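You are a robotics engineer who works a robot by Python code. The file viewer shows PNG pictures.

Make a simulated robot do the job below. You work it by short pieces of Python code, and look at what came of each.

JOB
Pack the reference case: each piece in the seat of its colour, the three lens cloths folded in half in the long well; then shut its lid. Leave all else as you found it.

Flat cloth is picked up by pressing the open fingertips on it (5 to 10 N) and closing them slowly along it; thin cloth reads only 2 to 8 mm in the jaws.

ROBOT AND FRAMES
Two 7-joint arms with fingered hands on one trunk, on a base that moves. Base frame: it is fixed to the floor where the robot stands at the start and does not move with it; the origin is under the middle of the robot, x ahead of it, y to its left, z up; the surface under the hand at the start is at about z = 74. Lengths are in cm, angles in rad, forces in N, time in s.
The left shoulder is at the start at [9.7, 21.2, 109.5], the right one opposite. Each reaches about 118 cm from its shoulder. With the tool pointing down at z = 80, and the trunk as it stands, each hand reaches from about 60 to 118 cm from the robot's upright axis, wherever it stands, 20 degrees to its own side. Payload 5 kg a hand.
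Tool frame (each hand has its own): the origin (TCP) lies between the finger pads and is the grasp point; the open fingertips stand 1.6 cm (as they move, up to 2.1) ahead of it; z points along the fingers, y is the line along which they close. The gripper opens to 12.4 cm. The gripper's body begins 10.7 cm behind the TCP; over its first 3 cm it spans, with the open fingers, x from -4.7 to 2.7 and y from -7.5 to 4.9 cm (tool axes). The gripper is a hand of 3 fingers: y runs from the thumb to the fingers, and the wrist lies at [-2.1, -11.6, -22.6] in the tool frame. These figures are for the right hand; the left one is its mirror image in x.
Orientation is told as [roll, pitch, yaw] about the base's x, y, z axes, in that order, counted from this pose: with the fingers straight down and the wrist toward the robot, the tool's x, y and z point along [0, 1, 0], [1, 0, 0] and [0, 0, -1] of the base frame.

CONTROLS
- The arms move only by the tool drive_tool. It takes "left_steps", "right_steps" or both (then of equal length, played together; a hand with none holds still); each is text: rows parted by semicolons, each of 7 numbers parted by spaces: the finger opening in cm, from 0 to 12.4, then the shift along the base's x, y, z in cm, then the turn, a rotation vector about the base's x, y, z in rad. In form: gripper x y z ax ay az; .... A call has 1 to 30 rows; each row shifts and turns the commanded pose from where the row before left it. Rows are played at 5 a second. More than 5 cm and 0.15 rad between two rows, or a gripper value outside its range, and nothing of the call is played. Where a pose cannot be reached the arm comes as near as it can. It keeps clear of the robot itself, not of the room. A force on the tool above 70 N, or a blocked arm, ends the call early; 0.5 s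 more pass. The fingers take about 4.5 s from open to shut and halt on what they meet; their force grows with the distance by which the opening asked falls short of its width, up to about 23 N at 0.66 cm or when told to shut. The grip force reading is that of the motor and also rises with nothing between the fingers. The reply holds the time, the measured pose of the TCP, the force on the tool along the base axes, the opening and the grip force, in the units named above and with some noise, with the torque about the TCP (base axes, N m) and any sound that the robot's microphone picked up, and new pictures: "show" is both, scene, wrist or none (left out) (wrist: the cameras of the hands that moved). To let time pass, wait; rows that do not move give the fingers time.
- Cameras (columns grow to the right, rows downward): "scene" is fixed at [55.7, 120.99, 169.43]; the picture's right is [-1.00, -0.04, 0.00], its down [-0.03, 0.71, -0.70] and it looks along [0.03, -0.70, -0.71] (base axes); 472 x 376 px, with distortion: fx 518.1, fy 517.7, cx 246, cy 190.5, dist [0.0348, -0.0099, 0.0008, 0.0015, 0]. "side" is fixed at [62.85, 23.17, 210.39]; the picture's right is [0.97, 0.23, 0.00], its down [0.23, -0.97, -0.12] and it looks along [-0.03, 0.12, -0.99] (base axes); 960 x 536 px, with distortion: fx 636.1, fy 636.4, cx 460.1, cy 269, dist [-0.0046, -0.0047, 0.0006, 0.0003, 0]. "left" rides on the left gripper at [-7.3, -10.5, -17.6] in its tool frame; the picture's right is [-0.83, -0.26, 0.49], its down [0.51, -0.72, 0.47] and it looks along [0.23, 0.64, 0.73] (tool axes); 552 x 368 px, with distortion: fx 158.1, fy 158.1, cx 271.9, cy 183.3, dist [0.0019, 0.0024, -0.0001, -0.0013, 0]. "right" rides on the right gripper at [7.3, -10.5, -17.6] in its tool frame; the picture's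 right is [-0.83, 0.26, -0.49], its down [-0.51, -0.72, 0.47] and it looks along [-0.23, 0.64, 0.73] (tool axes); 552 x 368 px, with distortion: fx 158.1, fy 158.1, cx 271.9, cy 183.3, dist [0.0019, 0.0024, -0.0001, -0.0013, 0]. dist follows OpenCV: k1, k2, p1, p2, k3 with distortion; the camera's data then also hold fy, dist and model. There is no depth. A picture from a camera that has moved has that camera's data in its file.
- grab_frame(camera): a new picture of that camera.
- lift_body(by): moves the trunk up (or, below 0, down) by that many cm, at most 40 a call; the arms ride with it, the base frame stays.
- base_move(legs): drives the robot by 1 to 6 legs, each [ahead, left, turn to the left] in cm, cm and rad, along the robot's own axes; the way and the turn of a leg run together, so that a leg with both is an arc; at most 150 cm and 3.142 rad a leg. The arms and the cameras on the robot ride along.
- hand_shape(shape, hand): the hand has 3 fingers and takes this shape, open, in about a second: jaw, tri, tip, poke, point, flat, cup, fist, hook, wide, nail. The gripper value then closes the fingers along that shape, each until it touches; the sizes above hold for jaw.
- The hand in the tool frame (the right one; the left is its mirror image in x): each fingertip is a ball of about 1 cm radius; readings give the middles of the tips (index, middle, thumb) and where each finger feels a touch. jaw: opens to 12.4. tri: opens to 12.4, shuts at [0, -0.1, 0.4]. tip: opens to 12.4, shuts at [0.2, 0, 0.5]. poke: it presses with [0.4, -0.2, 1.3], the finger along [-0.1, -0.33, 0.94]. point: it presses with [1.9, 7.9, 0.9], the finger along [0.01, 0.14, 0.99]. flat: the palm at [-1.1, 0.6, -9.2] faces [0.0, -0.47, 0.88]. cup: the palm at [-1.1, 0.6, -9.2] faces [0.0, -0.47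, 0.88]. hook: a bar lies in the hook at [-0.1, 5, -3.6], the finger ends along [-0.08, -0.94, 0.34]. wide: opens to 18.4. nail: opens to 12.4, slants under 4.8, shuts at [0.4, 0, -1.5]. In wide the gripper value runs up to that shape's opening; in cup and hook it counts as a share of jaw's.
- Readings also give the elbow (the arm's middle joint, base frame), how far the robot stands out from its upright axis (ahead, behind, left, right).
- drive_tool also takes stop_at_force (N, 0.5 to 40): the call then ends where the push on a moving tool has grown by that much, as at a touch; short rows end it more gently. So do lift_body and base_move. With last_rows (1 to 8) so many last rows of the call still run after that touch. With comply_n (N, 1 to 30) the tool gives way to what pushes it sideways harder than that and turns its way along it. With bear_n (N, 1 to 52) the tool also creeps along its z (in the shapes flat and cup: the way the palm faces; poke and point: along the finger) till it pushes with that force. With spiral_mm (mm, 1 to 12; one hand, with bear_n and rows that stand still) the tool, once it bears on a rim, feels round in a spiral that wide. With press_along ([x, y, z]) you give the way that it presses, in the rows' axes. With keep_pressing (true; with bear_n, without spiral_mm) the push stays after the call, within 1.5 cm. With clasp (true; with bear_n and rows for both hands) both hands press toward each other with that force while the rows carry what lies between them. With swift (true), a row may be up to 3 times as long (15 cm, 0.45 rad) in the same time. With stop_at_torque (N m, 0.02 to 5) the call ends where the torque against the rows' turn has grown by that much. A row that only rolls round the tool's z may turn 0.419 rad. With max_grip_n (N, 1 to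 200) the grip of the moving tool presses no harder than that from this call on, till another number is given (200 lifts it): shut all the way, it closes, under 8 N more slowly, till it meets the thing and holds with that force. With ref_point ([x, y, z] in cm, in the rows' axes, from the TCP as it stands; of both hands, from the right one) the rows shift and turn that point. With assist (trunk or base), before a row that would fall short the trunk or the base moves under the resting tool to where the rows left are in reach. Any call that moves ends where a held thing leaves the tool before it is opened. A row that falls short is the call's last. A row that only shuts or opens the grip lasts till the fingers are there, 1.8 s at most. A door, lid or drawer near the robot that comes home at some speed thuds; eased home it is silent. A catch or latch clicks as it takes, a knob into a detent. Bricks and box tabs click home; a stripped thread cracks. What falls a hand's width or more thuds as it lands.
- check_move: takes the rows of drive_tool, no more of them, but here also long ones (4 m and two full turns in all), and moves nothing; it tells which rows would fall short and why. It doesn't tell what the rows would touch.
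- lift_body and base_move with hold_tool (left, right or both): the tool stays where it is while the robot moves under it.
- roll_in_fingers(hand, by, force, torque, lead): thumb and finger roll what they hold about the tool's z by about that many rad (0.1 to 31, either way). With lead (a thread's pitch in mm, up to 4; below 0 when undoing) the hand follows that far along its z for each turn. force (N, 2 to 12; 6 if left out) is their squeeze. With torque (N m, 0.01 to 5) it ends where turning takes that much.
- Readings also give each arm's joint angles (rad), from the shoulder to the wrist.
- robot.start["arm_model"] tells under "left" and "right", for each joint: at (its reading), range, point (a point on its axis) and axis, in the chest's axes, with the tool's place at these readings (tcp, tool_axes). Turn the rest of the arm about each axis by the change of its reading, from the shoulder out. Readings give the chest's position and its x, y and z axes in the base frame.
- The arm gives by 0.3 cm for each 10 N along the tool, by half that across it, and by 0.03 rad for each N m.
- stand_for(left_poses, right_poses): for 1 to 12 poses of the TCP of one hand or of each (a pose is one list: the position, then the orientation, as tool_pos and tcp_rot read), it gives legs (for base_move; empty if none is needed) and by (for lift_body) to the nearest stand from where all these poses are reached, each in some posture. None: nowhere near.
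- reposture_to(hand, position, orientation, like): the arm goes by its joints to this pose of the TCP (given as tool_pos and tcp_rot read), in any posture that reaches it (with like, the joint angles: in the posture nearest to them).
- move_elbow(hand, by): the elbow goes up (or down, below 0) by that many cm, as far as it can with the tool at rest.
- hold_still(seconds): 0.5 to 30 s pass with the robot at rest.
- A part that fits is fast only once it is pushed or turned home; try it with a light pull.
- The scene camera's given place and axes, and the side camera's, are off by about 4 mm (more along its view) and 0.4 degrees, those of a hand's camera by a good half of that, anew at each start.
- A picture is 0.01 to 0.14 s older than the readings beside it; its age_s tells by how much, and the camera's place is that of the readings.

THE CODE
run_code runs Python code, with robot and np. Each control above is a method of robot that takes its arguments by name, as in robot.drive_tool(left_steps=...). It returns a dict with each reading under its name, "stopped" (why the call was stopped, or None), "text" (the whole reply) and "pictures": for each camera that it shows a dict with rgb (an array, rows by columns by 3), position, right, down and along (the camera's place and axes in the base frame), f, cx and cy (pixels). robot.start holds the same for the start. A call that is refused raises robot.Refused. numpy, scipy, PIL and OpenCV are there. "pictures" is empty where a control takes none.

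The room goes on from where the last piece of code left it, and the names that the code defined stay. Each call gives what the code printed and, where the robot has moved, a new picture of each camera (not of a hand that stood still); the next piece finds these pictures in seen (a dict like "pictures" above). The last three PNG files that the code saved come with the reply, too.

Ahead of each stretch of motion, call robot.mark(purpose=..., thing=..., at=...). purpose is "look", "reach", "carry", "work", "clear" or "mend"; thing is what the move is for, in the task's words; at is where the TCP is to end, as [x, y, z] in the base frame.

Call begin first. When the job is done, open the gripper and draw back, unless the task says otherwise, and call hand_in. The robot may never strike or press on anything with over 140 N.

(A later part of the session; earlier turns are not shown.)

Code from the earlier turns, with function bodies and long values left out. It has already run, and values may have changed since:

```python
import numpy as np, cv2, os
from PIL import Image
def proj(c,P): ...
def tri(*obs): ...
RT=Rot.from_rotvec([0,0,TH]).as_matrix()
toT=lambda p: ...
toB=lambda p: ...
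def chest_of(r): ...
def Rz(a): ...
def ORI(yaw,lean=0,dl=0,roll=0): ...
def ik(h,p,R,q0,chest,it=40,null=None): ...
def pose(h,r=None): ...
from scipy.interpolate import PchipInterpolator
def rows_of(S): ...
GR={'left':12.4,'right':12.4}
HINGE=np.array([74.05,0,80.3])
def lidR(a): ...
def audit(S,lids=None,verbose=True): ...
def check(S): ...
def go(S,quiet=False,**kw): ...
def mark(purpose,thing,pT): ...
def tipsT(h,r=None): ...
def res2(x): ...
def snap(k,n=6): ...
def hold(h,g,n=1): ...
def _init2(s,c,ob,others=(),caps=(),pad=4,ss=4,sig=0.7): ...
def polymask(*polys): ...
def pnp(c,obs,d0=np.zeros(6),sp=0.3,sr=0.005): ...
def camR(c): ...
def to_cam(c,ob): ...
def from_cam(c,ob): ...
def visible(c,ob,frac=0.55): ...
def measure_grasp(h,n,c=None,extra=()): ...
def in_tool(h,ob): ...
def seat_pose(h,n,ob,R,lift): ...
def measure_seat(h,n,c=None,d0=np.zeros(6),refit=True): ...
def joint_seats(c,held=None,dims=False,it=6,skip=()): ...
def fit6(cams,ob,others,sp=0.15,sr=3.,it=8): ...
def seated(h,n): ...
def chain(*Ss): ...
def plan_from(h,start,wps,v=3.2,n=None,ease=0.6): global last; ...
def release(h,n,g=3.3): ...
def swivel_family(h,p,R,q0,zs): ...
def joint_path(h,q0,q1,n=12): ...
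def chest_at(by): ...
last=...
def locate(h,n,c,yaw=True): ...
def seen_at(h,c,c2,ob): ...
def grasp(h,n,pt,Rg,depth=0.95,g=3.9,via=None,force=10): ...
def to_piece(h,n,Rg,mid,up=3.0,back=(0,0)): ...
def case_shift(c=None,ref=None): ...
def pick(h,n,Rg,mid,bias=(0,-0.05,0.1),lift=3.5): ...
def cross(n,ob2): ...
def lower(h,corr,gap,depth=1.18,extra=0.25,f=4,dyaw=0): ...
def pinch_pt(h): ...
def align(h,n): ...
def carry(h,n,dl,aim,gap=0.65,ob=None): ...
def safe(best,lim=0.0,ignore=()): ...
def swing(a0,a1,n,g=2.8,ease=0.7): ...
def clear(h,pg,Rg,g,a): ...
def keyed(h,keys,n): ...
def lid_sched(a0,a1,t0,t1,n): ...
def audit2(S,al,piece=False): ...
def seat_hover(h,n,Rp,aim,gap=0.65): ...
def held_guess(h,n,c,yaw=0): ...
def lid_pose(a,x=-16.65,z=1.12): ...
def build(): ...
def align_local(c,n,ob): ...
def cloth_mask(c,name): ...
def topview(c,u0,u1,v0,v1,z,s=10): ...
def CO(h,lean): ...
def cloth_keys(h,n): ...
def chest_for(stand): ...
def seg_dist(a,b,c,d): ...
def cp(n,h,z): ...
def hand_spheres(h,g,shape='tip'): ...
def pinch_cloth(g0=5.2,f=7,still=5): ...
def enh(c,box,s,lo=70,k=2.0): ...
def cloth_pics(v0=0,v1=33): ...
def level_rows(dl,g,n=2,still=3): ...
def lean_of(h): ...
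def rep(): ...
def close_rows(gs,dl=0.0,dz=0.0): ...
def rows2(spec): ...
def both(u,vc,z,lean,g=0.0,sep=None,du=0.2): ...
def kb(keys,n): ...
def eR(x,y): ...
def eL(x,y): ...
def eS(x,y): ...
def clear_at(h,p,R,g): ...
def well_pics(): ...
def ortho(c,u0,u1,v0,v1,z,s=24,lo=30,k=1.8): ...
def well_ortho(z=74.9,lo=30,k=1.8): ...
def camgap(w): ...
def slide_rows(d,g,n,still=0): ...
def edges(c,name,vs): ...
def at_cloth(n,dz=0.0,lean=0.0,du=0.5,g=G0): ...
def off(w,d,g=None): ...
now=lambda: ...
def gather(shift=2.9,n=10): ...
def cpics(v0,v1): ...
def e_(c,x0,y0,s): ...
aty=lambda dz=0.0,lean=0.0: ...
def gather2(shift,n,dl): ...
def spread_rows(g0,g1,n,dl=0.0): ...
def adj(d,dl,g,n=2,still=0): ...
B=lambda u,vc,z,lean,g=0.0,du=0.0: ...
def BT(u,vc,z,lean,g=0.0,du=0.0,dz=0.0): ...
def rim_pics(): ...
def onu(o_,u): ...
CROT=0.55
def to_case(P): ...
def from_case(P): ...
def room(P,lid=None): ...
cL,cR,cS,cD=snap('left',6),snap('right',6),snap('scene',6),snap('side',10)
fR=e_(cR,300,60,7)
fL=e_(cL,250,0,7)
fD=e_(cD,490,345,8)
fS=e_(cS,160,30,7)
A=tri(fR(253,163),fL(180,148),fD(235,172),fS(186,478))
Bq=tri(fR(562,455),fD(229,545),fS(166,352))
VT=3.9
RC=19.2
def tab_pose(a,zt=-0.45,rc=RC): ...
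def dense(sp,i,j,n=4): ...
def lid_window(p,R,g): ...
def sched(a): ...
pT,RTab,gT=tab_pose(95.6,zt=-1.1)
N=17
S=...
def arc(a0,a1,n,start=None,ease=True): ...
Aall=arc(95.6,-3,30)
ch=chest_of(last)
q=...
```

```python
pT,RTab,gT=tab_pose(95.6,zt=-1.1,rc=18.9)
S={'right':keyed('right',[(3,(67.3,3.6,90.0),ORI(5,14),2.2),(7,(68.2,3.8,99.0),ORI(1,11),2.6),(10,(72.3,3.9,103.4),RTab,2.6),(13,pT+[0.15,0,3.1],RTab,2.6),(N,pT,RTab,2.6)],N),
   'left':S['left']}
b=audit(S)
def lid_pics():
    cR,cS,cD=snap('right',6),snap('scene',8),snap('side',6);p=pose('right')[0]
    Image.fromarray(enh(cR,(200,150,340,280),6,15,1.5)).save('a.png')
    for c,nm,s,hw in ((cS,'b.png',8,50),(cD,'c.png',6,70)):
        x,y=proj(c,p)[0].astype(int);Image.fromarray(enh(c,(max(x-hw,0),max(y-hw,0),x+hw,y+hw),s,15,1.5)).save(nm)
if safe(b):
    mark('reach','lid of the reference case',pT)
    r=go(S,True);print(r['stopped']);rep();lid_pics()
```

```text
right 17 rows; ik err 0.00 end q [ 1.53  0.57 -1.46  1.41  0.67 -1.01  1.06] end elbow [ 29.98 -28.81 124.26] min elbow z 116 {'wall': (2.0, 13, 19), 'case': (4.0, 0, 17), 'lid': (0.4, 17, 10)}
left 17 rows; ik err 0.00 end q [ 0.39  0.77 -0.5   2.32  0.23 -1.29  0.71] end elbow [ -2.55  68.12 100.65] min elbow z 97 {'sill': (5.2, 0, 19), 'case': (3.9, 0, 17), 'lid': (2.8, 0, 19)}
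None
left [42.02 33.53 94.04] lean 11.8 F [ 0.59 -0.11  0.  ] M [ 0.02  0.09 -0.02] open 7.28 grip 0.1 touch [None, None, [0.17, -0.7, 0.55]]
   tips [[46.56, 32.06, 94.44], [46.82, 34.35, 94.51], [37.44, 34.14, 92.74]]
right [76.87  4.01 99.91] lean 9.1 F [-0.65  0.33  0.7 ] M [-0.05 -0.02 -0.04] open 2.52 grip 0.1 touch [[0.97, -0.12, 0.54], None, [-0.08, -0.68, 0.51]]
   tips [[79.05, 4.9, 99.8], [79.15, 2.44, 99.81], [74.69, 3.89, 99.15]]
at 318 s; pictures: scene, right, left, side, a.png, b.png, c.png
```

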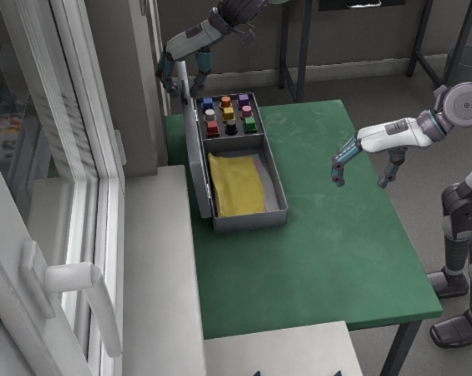

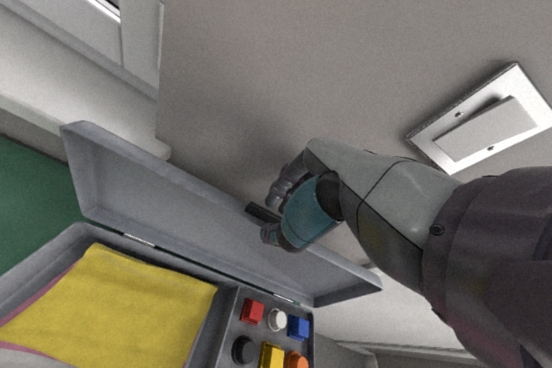

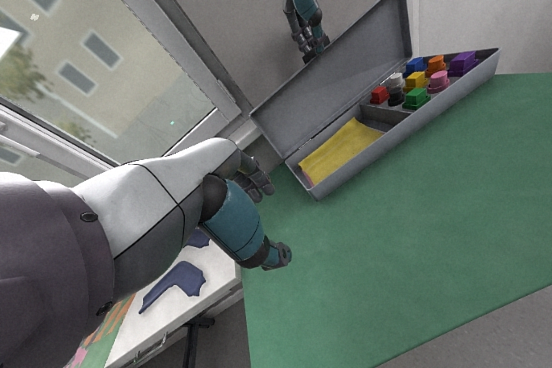

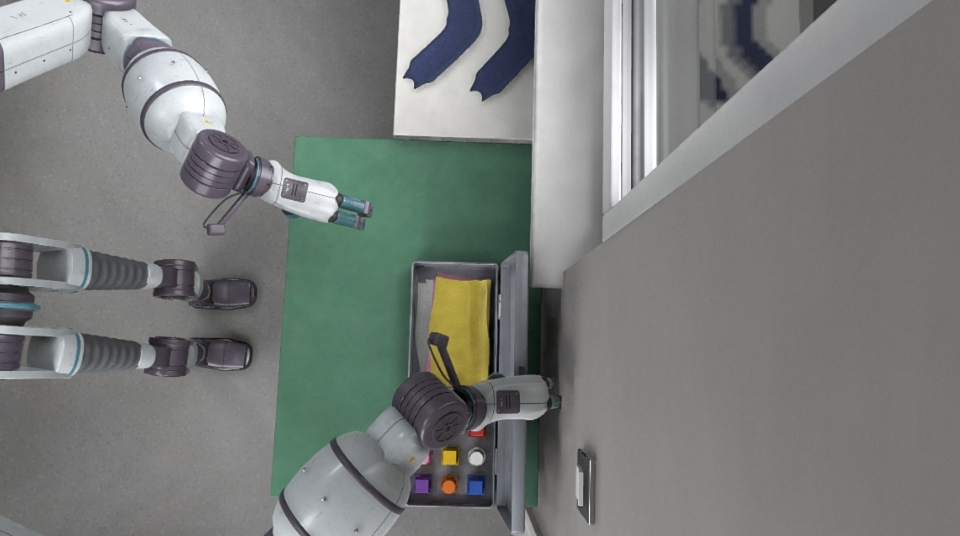

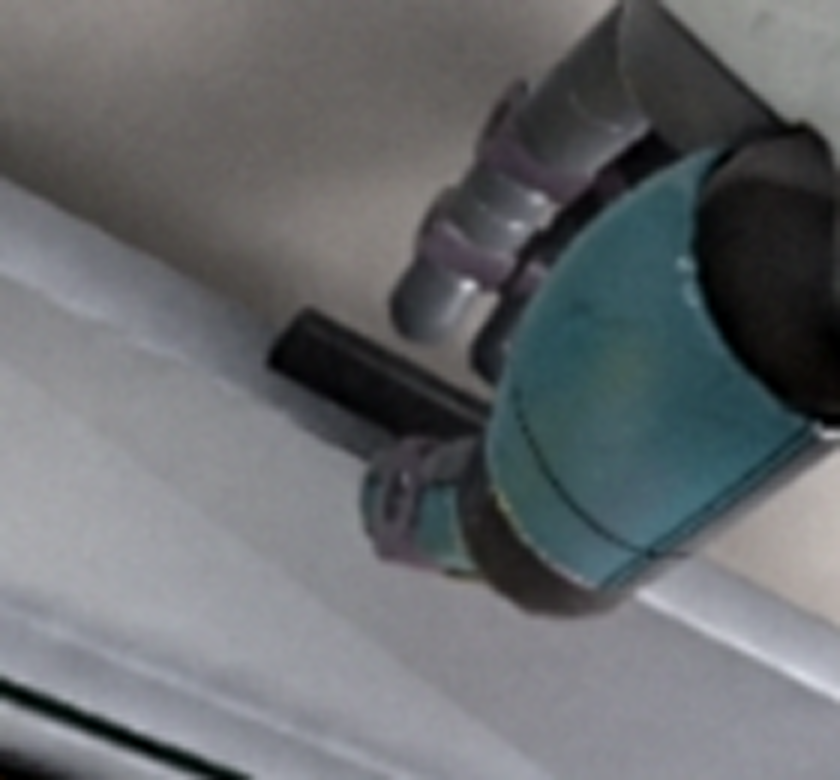

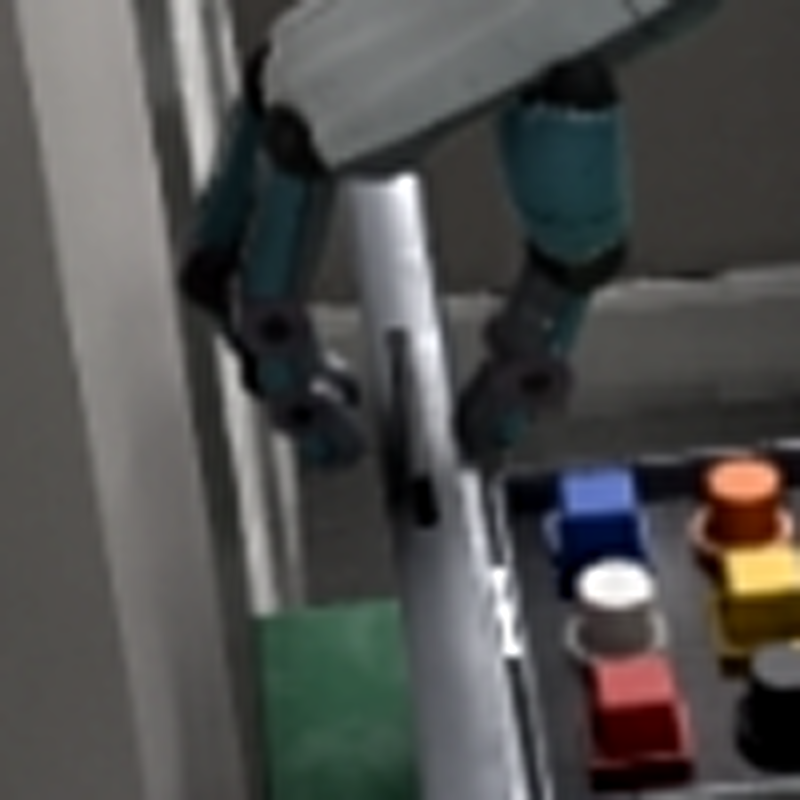

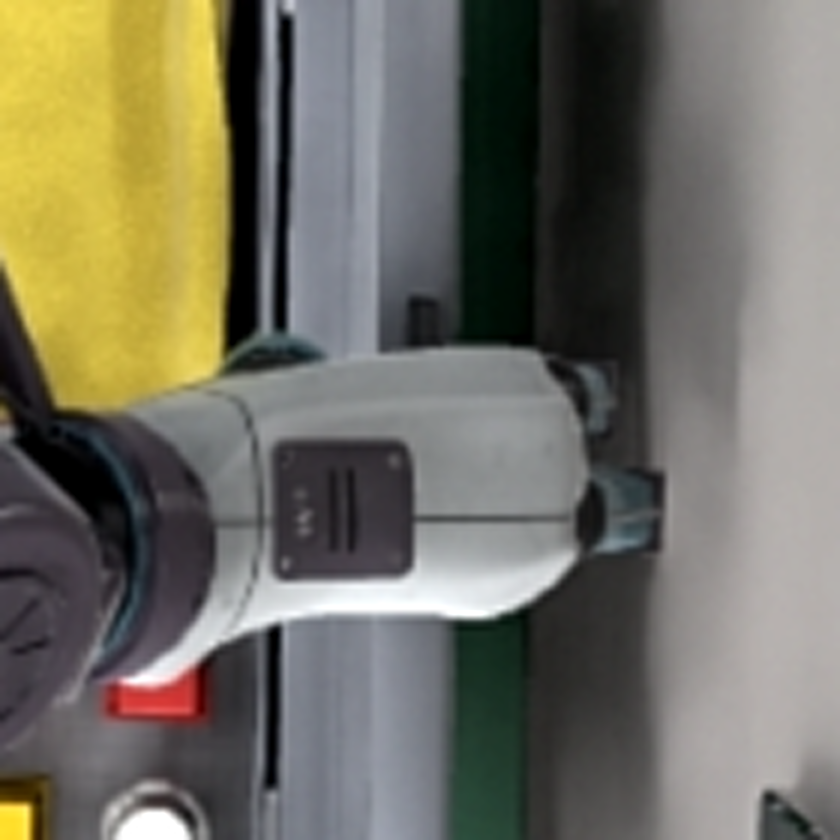

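```python
def tab_overlay(a,name='a.png'):
    cR=snap('right',6);box=(190,140,340,290);s=6;im=enh(cR,box,s,15,1.5).copy()
    for x,z in((-20.1,0.6),(-20.1,1.7),(-18,0.6),(-18,0),(-18,2.25)):
        vs=np.linspace(-0.3,7.5,8) if x<-19 or z==0.6 else np.linspace(0,16,12)
        for v in vs:
            q=((proj(cR,from_case(HINGE+lidR(a)@np.array([x,v,z])))[0]-box[:2]+.5)*s).astype(int);cv2.circle(im,(int(q[0]),int(q[1])),2,(255,60,60) if x<-19 else (60,255,60),-1)
    Image.fromarray(im).save(name)
tab_overlay(95.6)
def arc(a0,a1,n,e0=True,e1=True):
    t=np.linspace(0,1,n+1);f=PchipInterpolator([-0.3,0,1,1.3],[0 if e0 else -0.3,0,1,1 if e1 else 1.3]);s=0.6*f(t)+0.4*t
    return [tab_pose(a,zt=np.interp(a,[86,95.6],[-0.45,-1.1]),rc=np.interp(a,[0,25,78,90],[19.45,RC,RC,18.9])) for a in a0+(a1-a0)*s]
A1=arc(95.6,45,18);A1[0]=(*pose('right'),GR['right']);print(rows_of(A1)[1]);check({'right':A1})
```

```text
True
check: every row is in reach
right fingertips at the last pose, as now bent (base frame): [[62.1, 17.0, 95.3], [62.6, 14.6, 95.4], [58.2, 15.2, 93.6]]
at 318 s; pictures: scene, side, a.png
```

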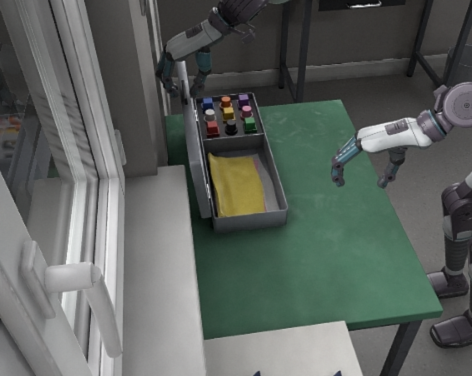

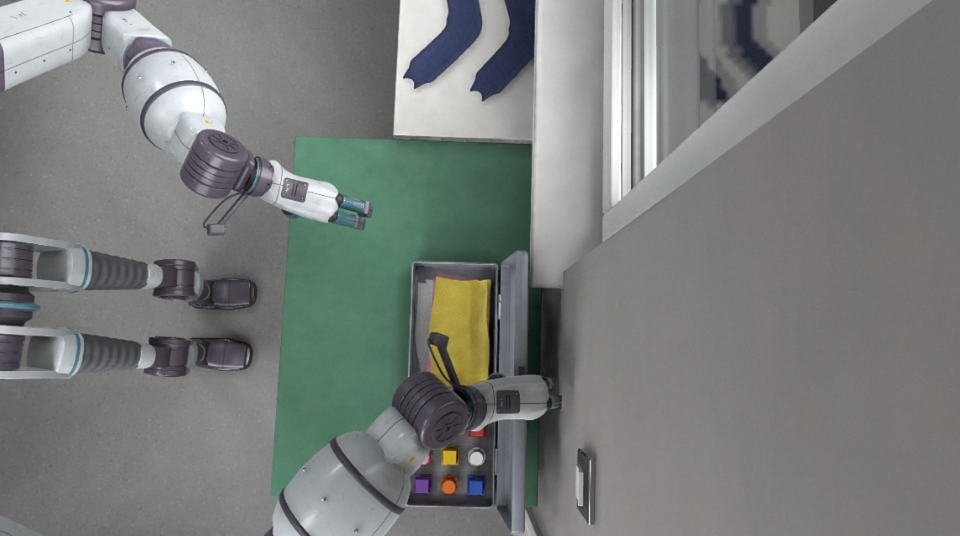

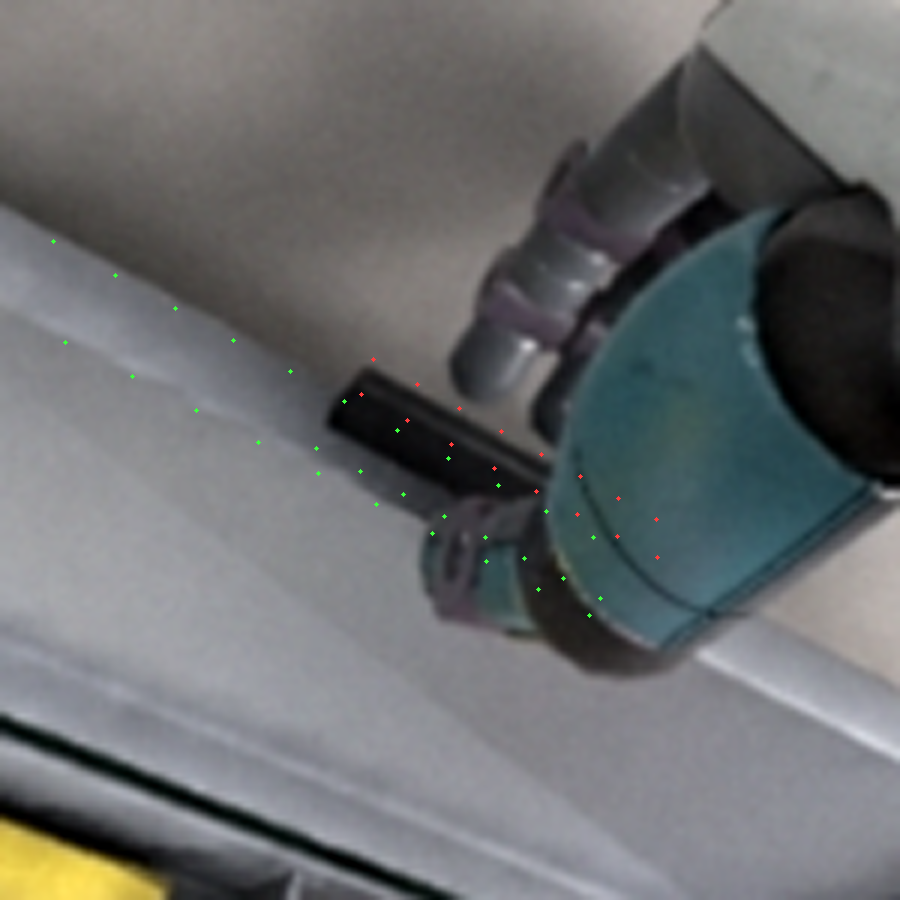

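```python
RC=19.1
def arc(a0,a1,n,e0=True,e1=True):
    t=np.linspace(0,1,n+1);f=PchipInterpolator([-0.3,0,1,1.3],[0 if e0 else -0.3,0,1,1 if e1 else 1.3]);s=0.6*f(t)+0.4*t
    return [tab_pose(a,zt=np.interp(a,[86,95.6],[-0.45,-1.1]),rc=np.interp(a,[0,25,78,90],[19.3,RC,RC,18.85])) for a in a0+(a1-a0)*s]
A1=arc(95.6,55,16);A1[0]=(*pose('right'),GR['right'])
mark('work','lid of the reference case',tab_pose(-3)[0])
r=go({'right':A1},True);print(r['stopped']);rep();lid_pics();tab_overlay(55.5)
```

```text
None
left [41.75 33.5  94.11] lean 11.9 F [ 0.59 -0.11  0.2 ] M [ 0.01  0.11 -0.02] open 7.29 grip 0.0 touch [None, None, [0.17, -0.7, 0.55]]
   tips [[46.29, 32.03, 94.51], [46.55, 34.32, 94.59], [37.17, 34.11, 92.81]]
right [64.11  3.88 97.77] lean 20.8 F [-10.44  -1.83  17.5 ] M [-0.25 -0.49 -0.26] open 2.46 grip 0.0 touch [None, [-0.92, 1.57, 1.4], None]
   tips [[66.36, 4.77, 98.14], [66.06, 2.38, 98.2], [62.15, 3.9, 96.58]]
at 322 s; pictures: scene, right, side, b.png, c.png, a.png
```

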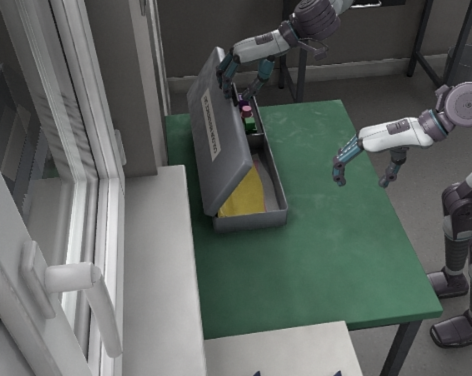

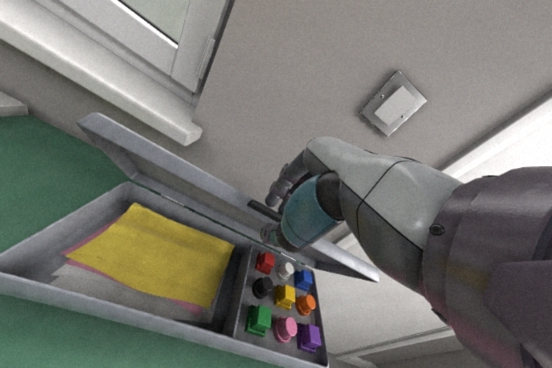

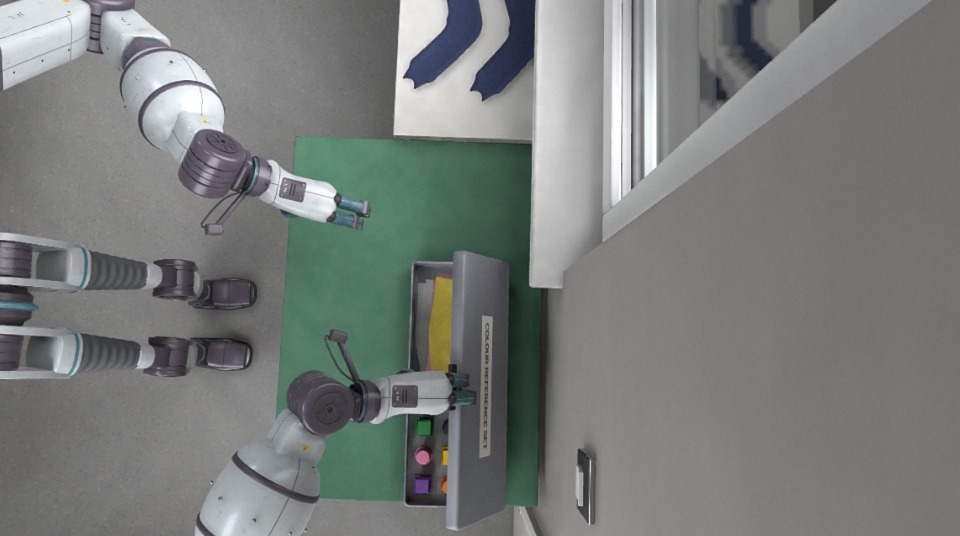

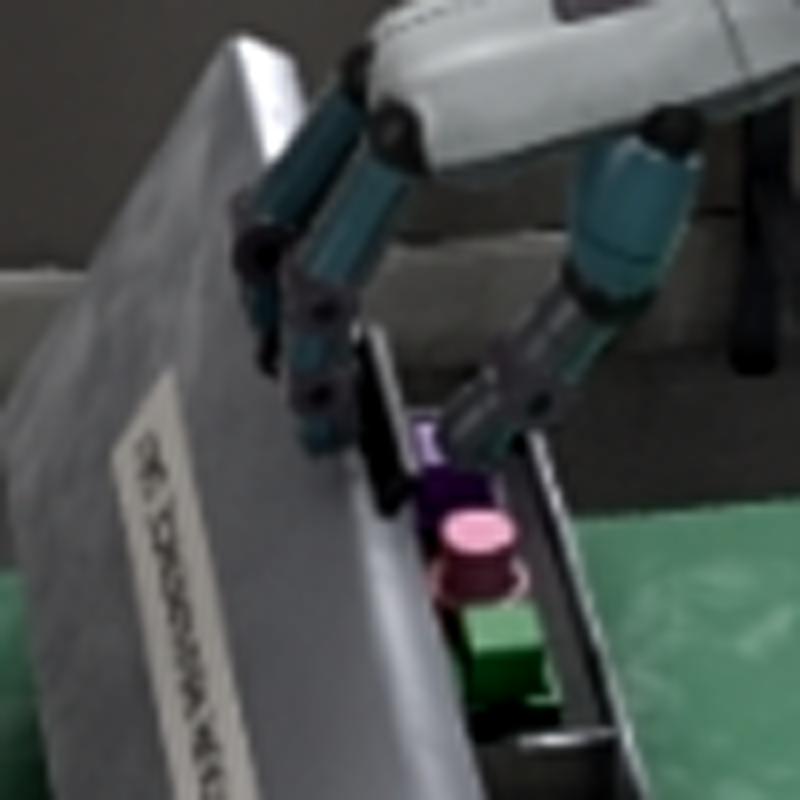

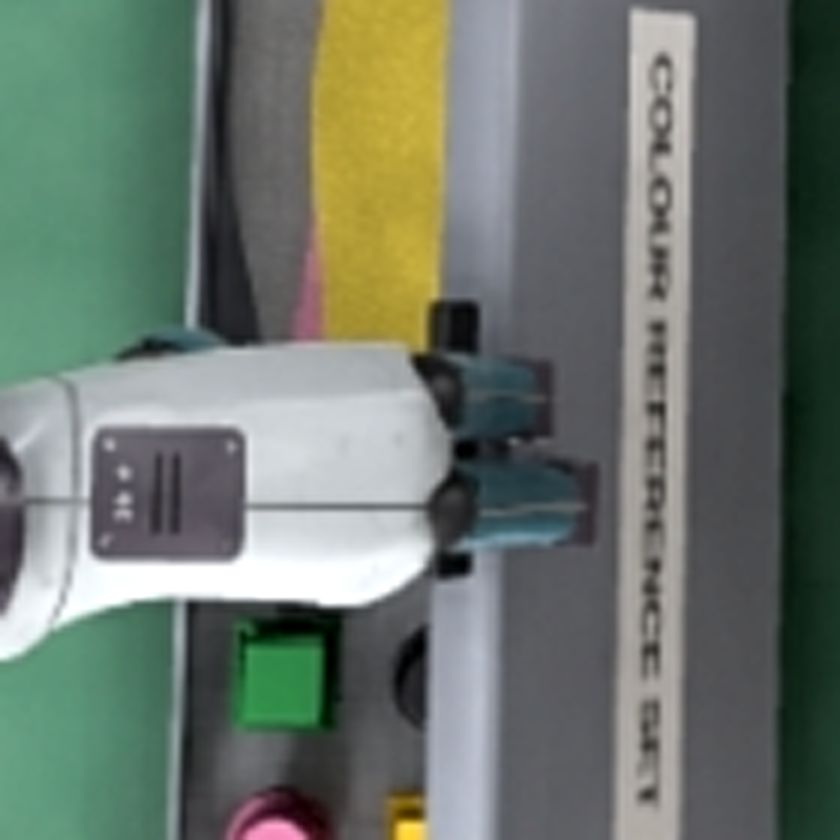

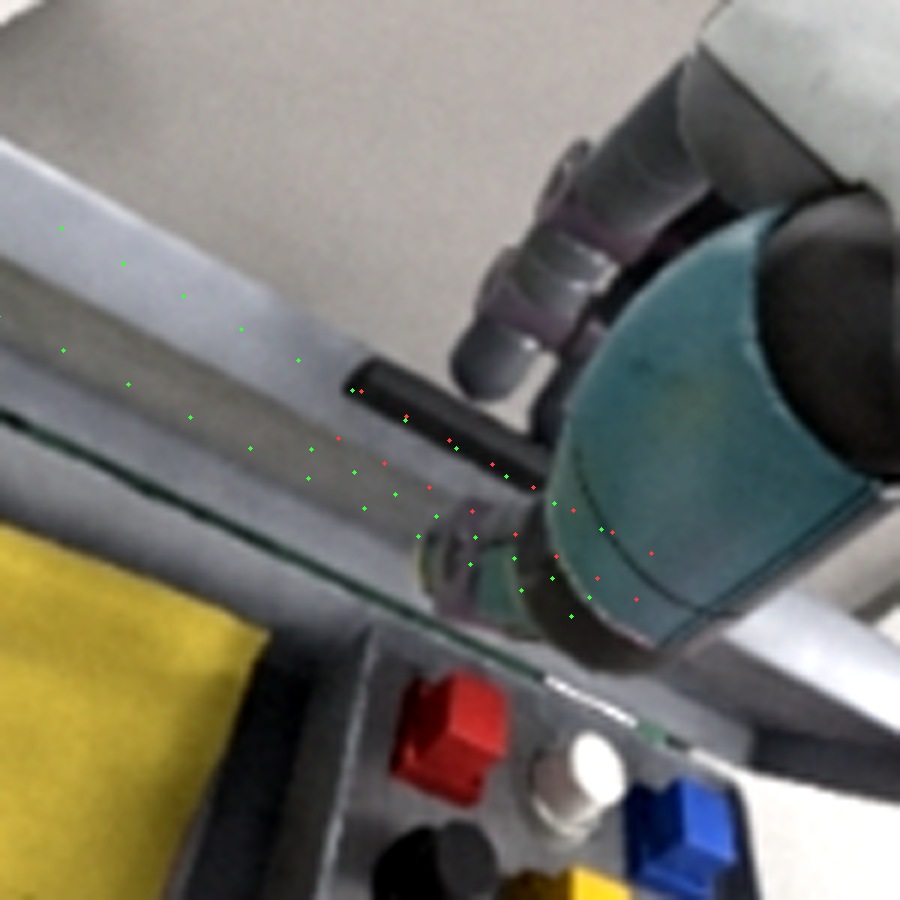

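```python
rep()
lid_pics()
tab_overlay(59.5,'a.png')
def polar(p):
    q=to_case(p)-HINGE
    return np.hypot(q[0],q[2]).round(2), np.degrees(np.arctan2(q[2],-q[0])).round(1)
def inlid(p,a):
    return (lidR(a).T@(to_case(p)-HINGE)).round(2)
for t in tipsT('right'):
    print(polar(t), inlid(t,59.5))
p,R,g=tab_pose(55);print(p,g,pose('right')[0])
```

```text
left [41.75 33.5  94.11] lean 11.9 F [ 0.59 -0.11  0.2 ] M [ 0.01  0.11 -0.02] open 7.29 grip 0.0 touch [None, None, [0.17, -0.7, 0.55]]
   tips [[46.29, 32.03, 94.51], [46.55, 34.32, 94.59], [37.17, 34.11, 92.81]]
right [64.11  3.88 97.77] lean 20.8 F [-10.44  -1.83  17.5 ] M [-0.25 -0.49 -0.26] open 2.46 grip 0.0 touch [None, [-0.92, 1.57, 1.4], None]
   tips [[66.36, 4.77, 98.14], [66.06, 2.38, 98.2], [62.15, 3.9, 96.58]]
(np.float64(19.33), np.float64(67.3)) [-19.15   4.76   2.63]
(np.float64(19.51), np.float64(66.5)) [-19.37   2.37   2.39]
(np.float64(20.02), np.float64(54.4)) [-19.94   3.92  -1.78]
[64.46  3.9  96.88] 2.58 [64.11  3.88 97.77]
at 322 s; pictures: b.png, c.png, a.png
```

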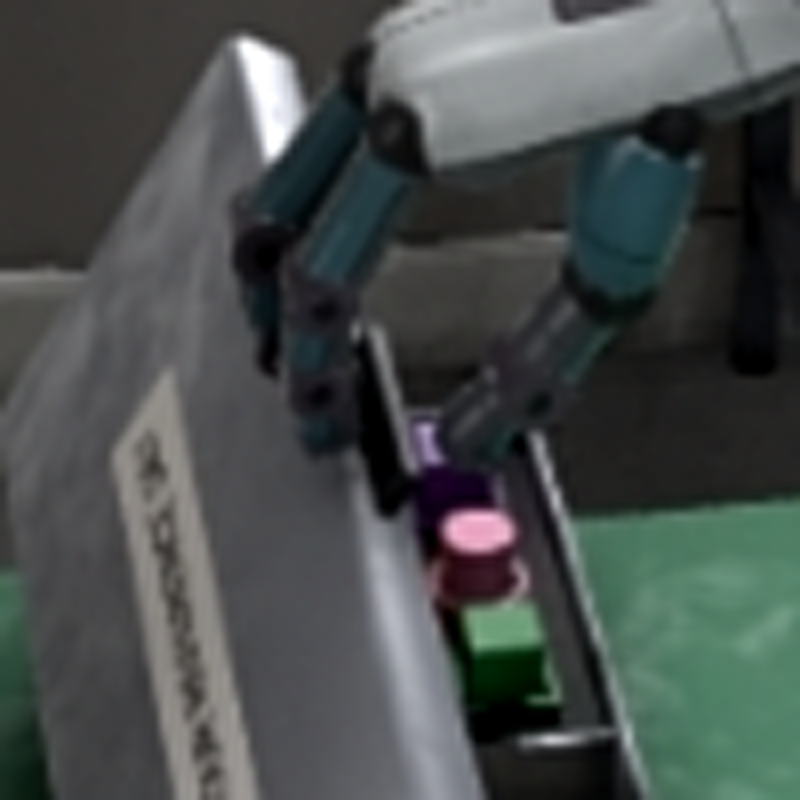

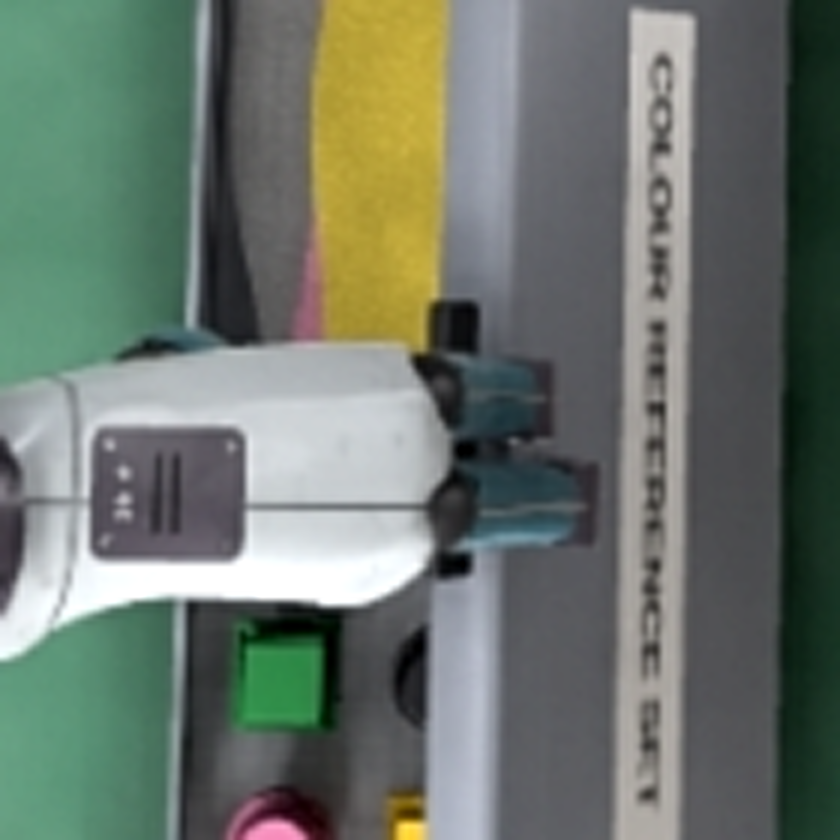

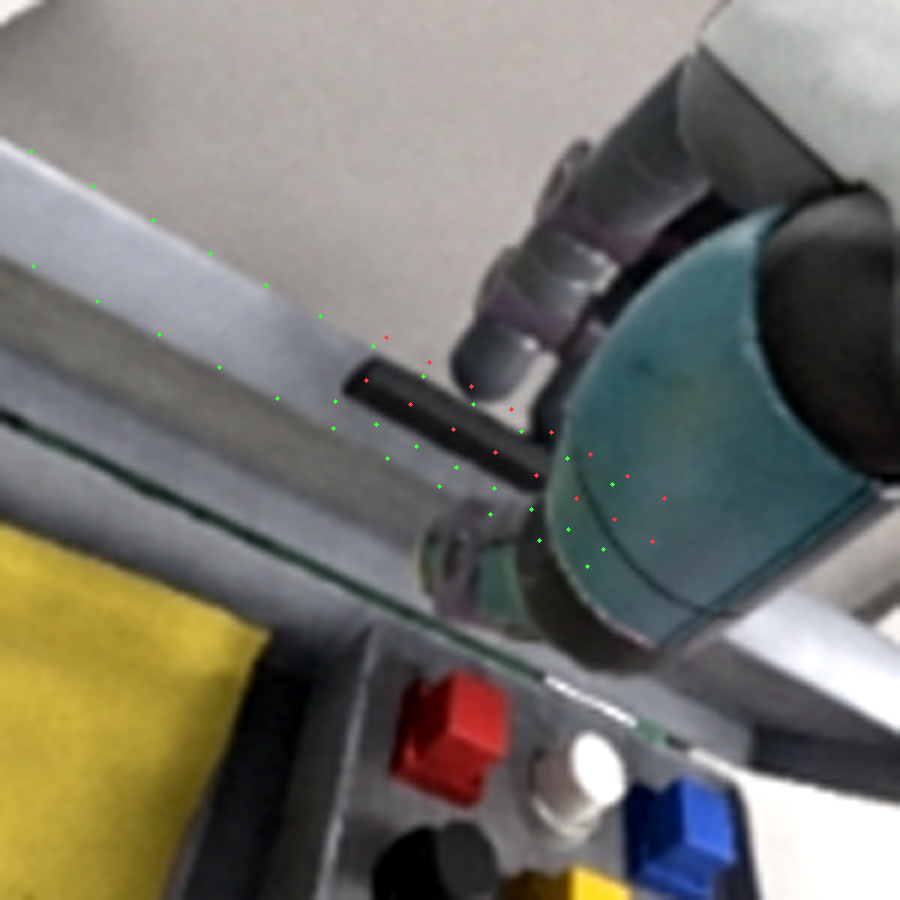

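```python
def th_off(g): return np.array([0,-(g/2+1.0),0.35])
def from_thumb(th,lean,g):
    R=Rz(CROT)@ORI(0,lean);return th-R@th_off(g),R,g
pm,Rm=pose('right')
F=toT(last['right_contact_force'])
Ft=Rm.T@F
pc=pm-Rm@(Ft*np.array([.015,.015,.03]))
Rc=tab_pose(55)[1];g=float(GR['right'])
thc=pc+Rc@th_off(g)
print('commanded est',pc,'thumb',thc,polar(thc),inlid(thc,59.5))
tht=from_case(HINGE+lidR(56.5)@np.array([-19.35,VT,-0.45]))
print(tht,polar(tht))
S=[(pc,Rc,g)]
for s in (0.15,0.4,0.65,0.88,1.0):
    S.append(from_thumb(thc+(tht-thc)*s,20+14*s,g))
for p,R,g_ in S:
    print(p.round(2),inlid(p+R@th_off(g_),59.5),inlid(p+R@np.array([0,g_/2+1,0.45]),59.5))
print(check({'right':S}))
```

```text
commanded est [64.37  3.91 97.23] thumb [62.34  3.89 96.11] (np.float64(19.54), np.float64(54.0)) [-19.45   3.91  -1.86]
[62.76  3.88 96.19] (np.float64(19.36), np.float64(55.2))
[64.37  3.91 97.23] [-19.45   3.91  -1.86] [-18.52   3.91   2.63]
[64.39  3.91 97.31] [-19.43   3.91  -1.8 ] [-18.66   3.91   2.72]
[64.42  3.9  97.45] [-19.39   3.91  -1.7 ] [-18.9    3.91   2.85]
[64.44  3.9  97.58] [-19.35   3.9   -1.6 ] [-19.14   3.9    2.98]
[64.46  3.9  97.7 ] [-19.32   3.9   -1.51] [-19.36   3.9    3.07]
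[64.46  3.9  97.76] [-19.3    3.9   -1.46] [-19.48   3.9    3.12]
check: every row is in reach
right fingertips at the last pose, as now bent (base frame): [[64.6, 17.5, 98.2], [64.8, 15.1, 98.2], [61.0, 15.9, 95.8]]
{'stopped': None, 'text': 'every row is in reach\nright fingertips at the last pose, as now bent (base frame): [[64.6, 17.5, 98.2], [64.8, 15.1, 98.2], [61.0, 15.9, 95.8]]', 'every row is in reach': '', 'right fingertips at the last pose, as now bent (base frame)': [[64.6, 17.5, 98.2], [64.8, 15.1, 98.2], [61.0, 15.9, 95.8]], 'pictures': {}}
at 322 s; pictures: scene, side
```

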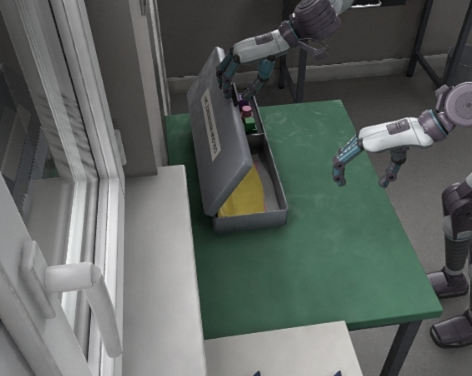

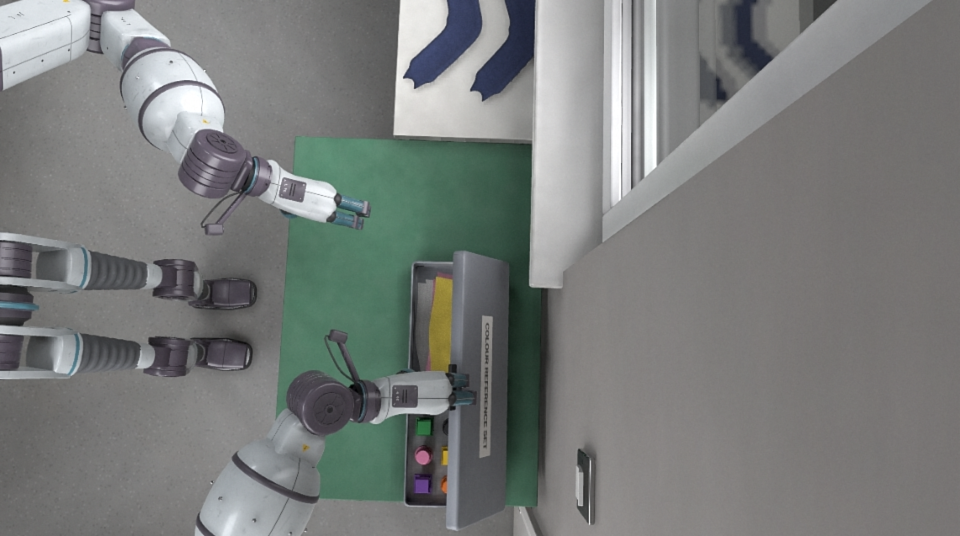

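```python
mark('mend','lid',S[-1][0])
r=go({'right':S},True)
print(r['stopped']);print([l for l in r['text'].split('\n') if 'sound' in l or 'heard' in l])
rep()
for t in tipsT('right'): print(polar(t))
lid_pics();tab_overlay(56.5)
```

```text
None
[]
left [42.03 33.54 94.11] lean 11.9 F [ 0.59 -0.11  0.2 ] M [ 0.03  0.11 -0.01] open 7.29 grip 0.0 touch [None, None, [0.17, -0.7, 0.55]]
   tips [[46.56, 32.07, 94.51], [46.82, 34.36, 94.59], [37.45, 34.15, 92.81]]
right [64.62  3.92 97.33] lean 33.9 F [-1.73  1.05  0.1 ] M [-0.11 -0.09 -0.2 ] open 2.76 grip 0.1 touch [None, None, [0.07, -1.64, 0.88]]
   tips [[66.74, 4.85, 98.12], [66.76, 2.37, 98.15], [62.81, 3.91, 95.72]]
(np.float64(19.17), np.float64(68.4))
(np.float64(19.2), np.float64(68.4))
(np.float64(18.94), np.float64(54.5))
at 324 s; pictures: scene, right, side, b.png, c.png, a.png
```

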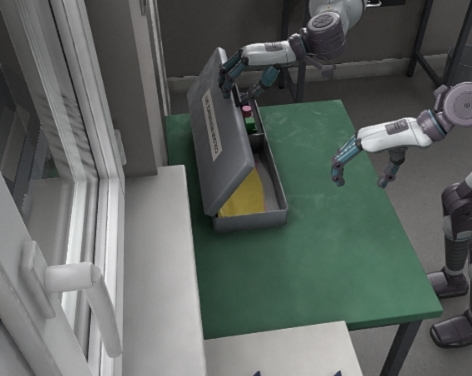

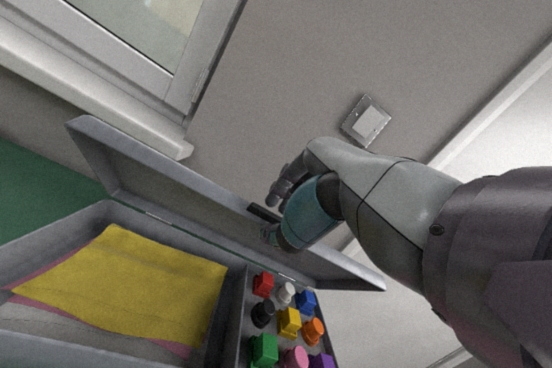

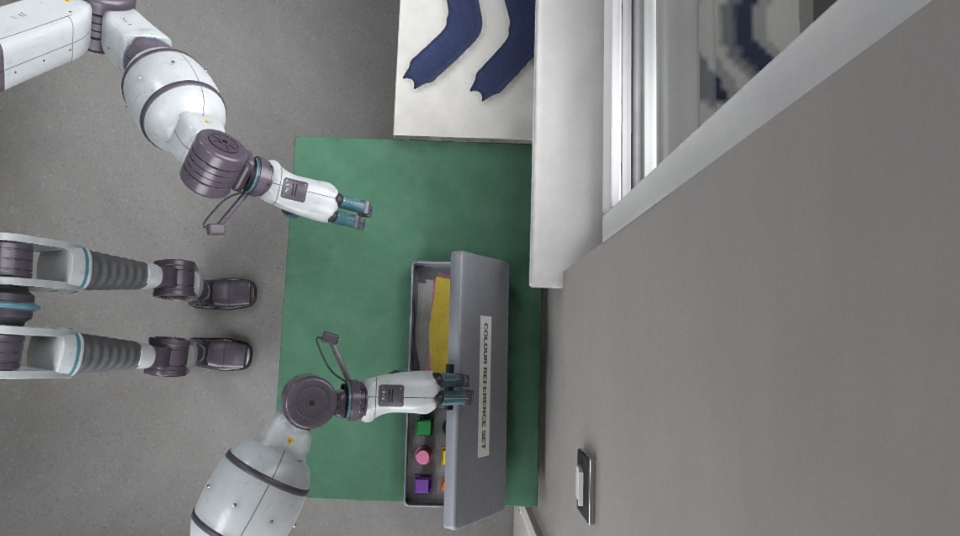

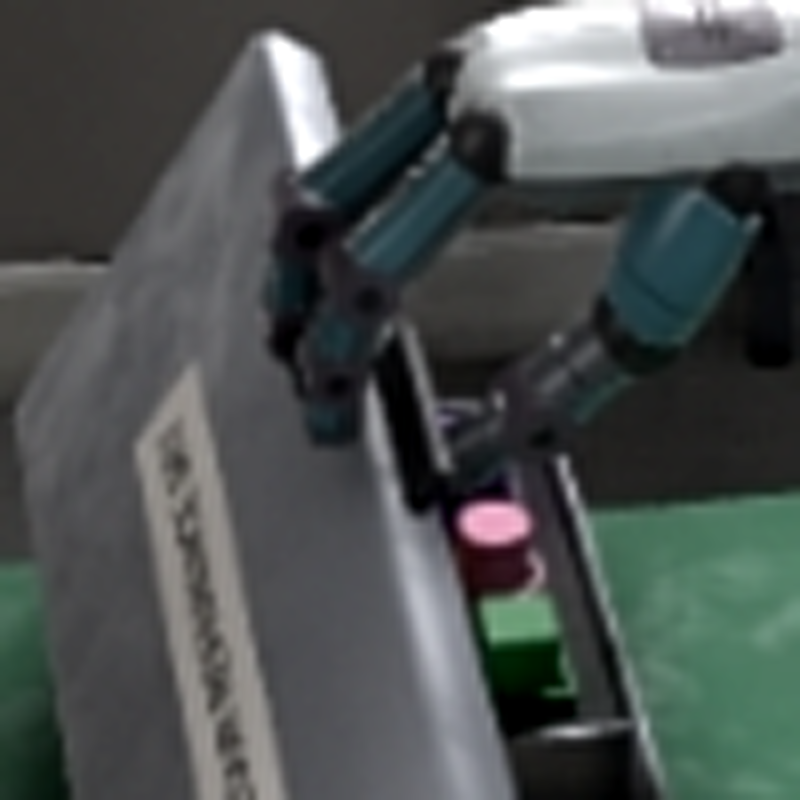

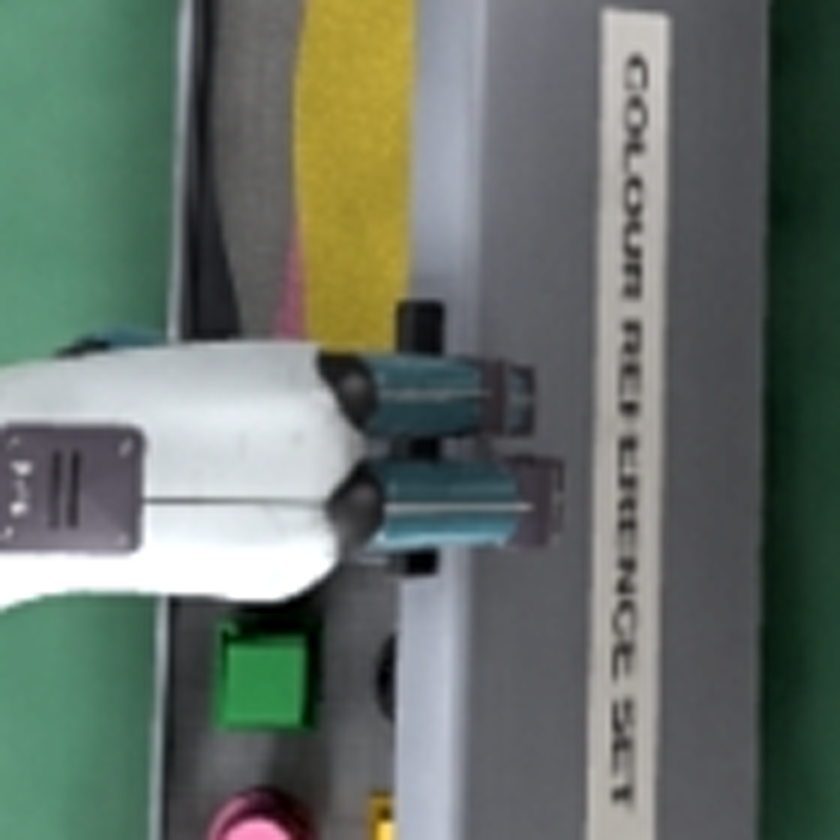

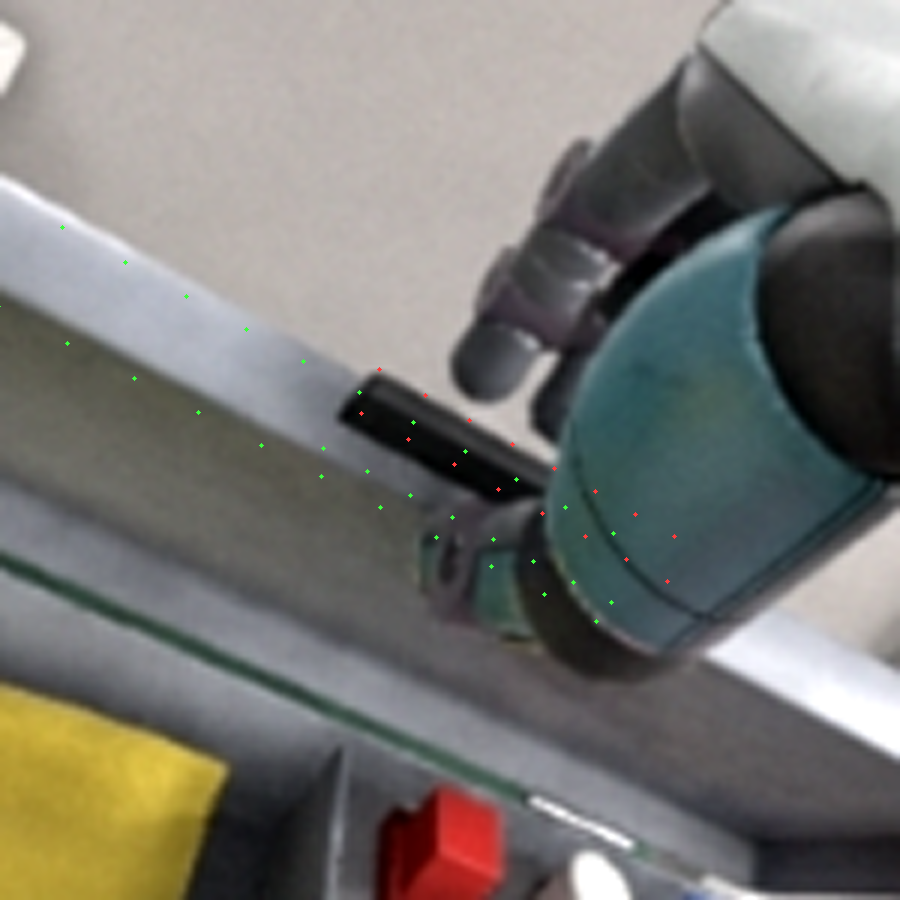

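```python
def thumb_at(r_,th):
    return from_case(HINGE+np.array([-r_*np.cos(np.radians(th)),VT,r_*np.sin(np.radians(th))]))
pm,Rm=pose('right');g0=float(GR['right'])
th0=pm+Rm@th_off(g0);r0,a0=polar(th0);print(r0,a0,g0)
def path(a_end,n):
    t=np.linspace(0,1,n+1);s=0.6*(3*t**2-2*t**3)+0.4*t;out=[(pm,Rm,g0)]
    for i in range(1,n+1):
        a=a0+(a_end-a0)*s[i]
        out.append(from_thumb(thumb_at(np.interp(a,[0,20,44,a0],[19.4,19.4,19.4,r0]),a),np.interp(a,[0,20,a0],[48,44,33.9]),min(4.6,g0+0.34*i)))
    return out
S=path(5,18)
for p,R,g in S[::2]: print(p.round(2),round(g,2),lid_window(p,R,g))
for a in (2,0,-1,-2,-3,-4,-5,-6):
    p,R,g=from_thumb(thumb_at(19.4,a),48,4.6);print(a,p.round(2),lid_window(p,R,g))
print(rows_of(S)[1]);c=check({'right':S})
```

```text
18.92 54.8 2.58
[64.62  3.92 97.33] 2.58 (np.float64(56.75), np.float64(75.0))
[63.92  3.89 97.02] 3.26 (np.float64(53.0), np.float64(72.75))
[62.75  3.88 96.35] 3.94 (np.float64(48.0), np.float64(68.75))
[61.42  3.87 95.19] 4.6 (np.float64(42.25), np.float64(63.5))
[59.93  3.85 93.4 ] 4.6 (np.float64(35.5), np.float64(43.25))
[58.63  3.84 91.37] 4.6 (np.float64(28.5), np.float64(35.5))
[57.64  3.83 89.29] 4.6 (np.float64(21.75), np.float64(28.25))
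[57.    3.82 87.32] 4.6 (np.float64(16.0), np.float64(21.25))
[56.64  3.82 85.71] 4.6 (np.float64(11.25), np.float64(15.5))
[56.48  3.82 84.64] 4.6 (np.float64(8.25), np.float64(11.75))
2 [56.37  3.82 83.66] (np.float64(5.5), np.float64(8.25))
0 [56.36  3.82 82.99] (np.float64(3.75), np.float64(5.75))
-1 [56.36  3.82 82.65] (np.float64(2.75), np.float64(4.5))
-2 [56.37  3.82 82.31] (np.float64(2.0), np.float64(3.25))
-3 [56.39  3.82 81.97] (np.float64(1.0), np.float64(2.0))
-4 [56.41  3.82 81.63] (np.float64(0.0), np.float64(0.75))
-5 [56.44  3.82 81.3 ] (np.float64(-0.75), np.float64(-0.5))
-6 [56.47  3.82 80.96] None
True
check: every row is in reach
right fingertips at the last pose, as now bent (base frame): [[56.4, 15.8, 86.0], [56.9, 13.4, 86.0], [53.3, 14.3, 82.7]]
at 324 s; pictures: scene, side
```

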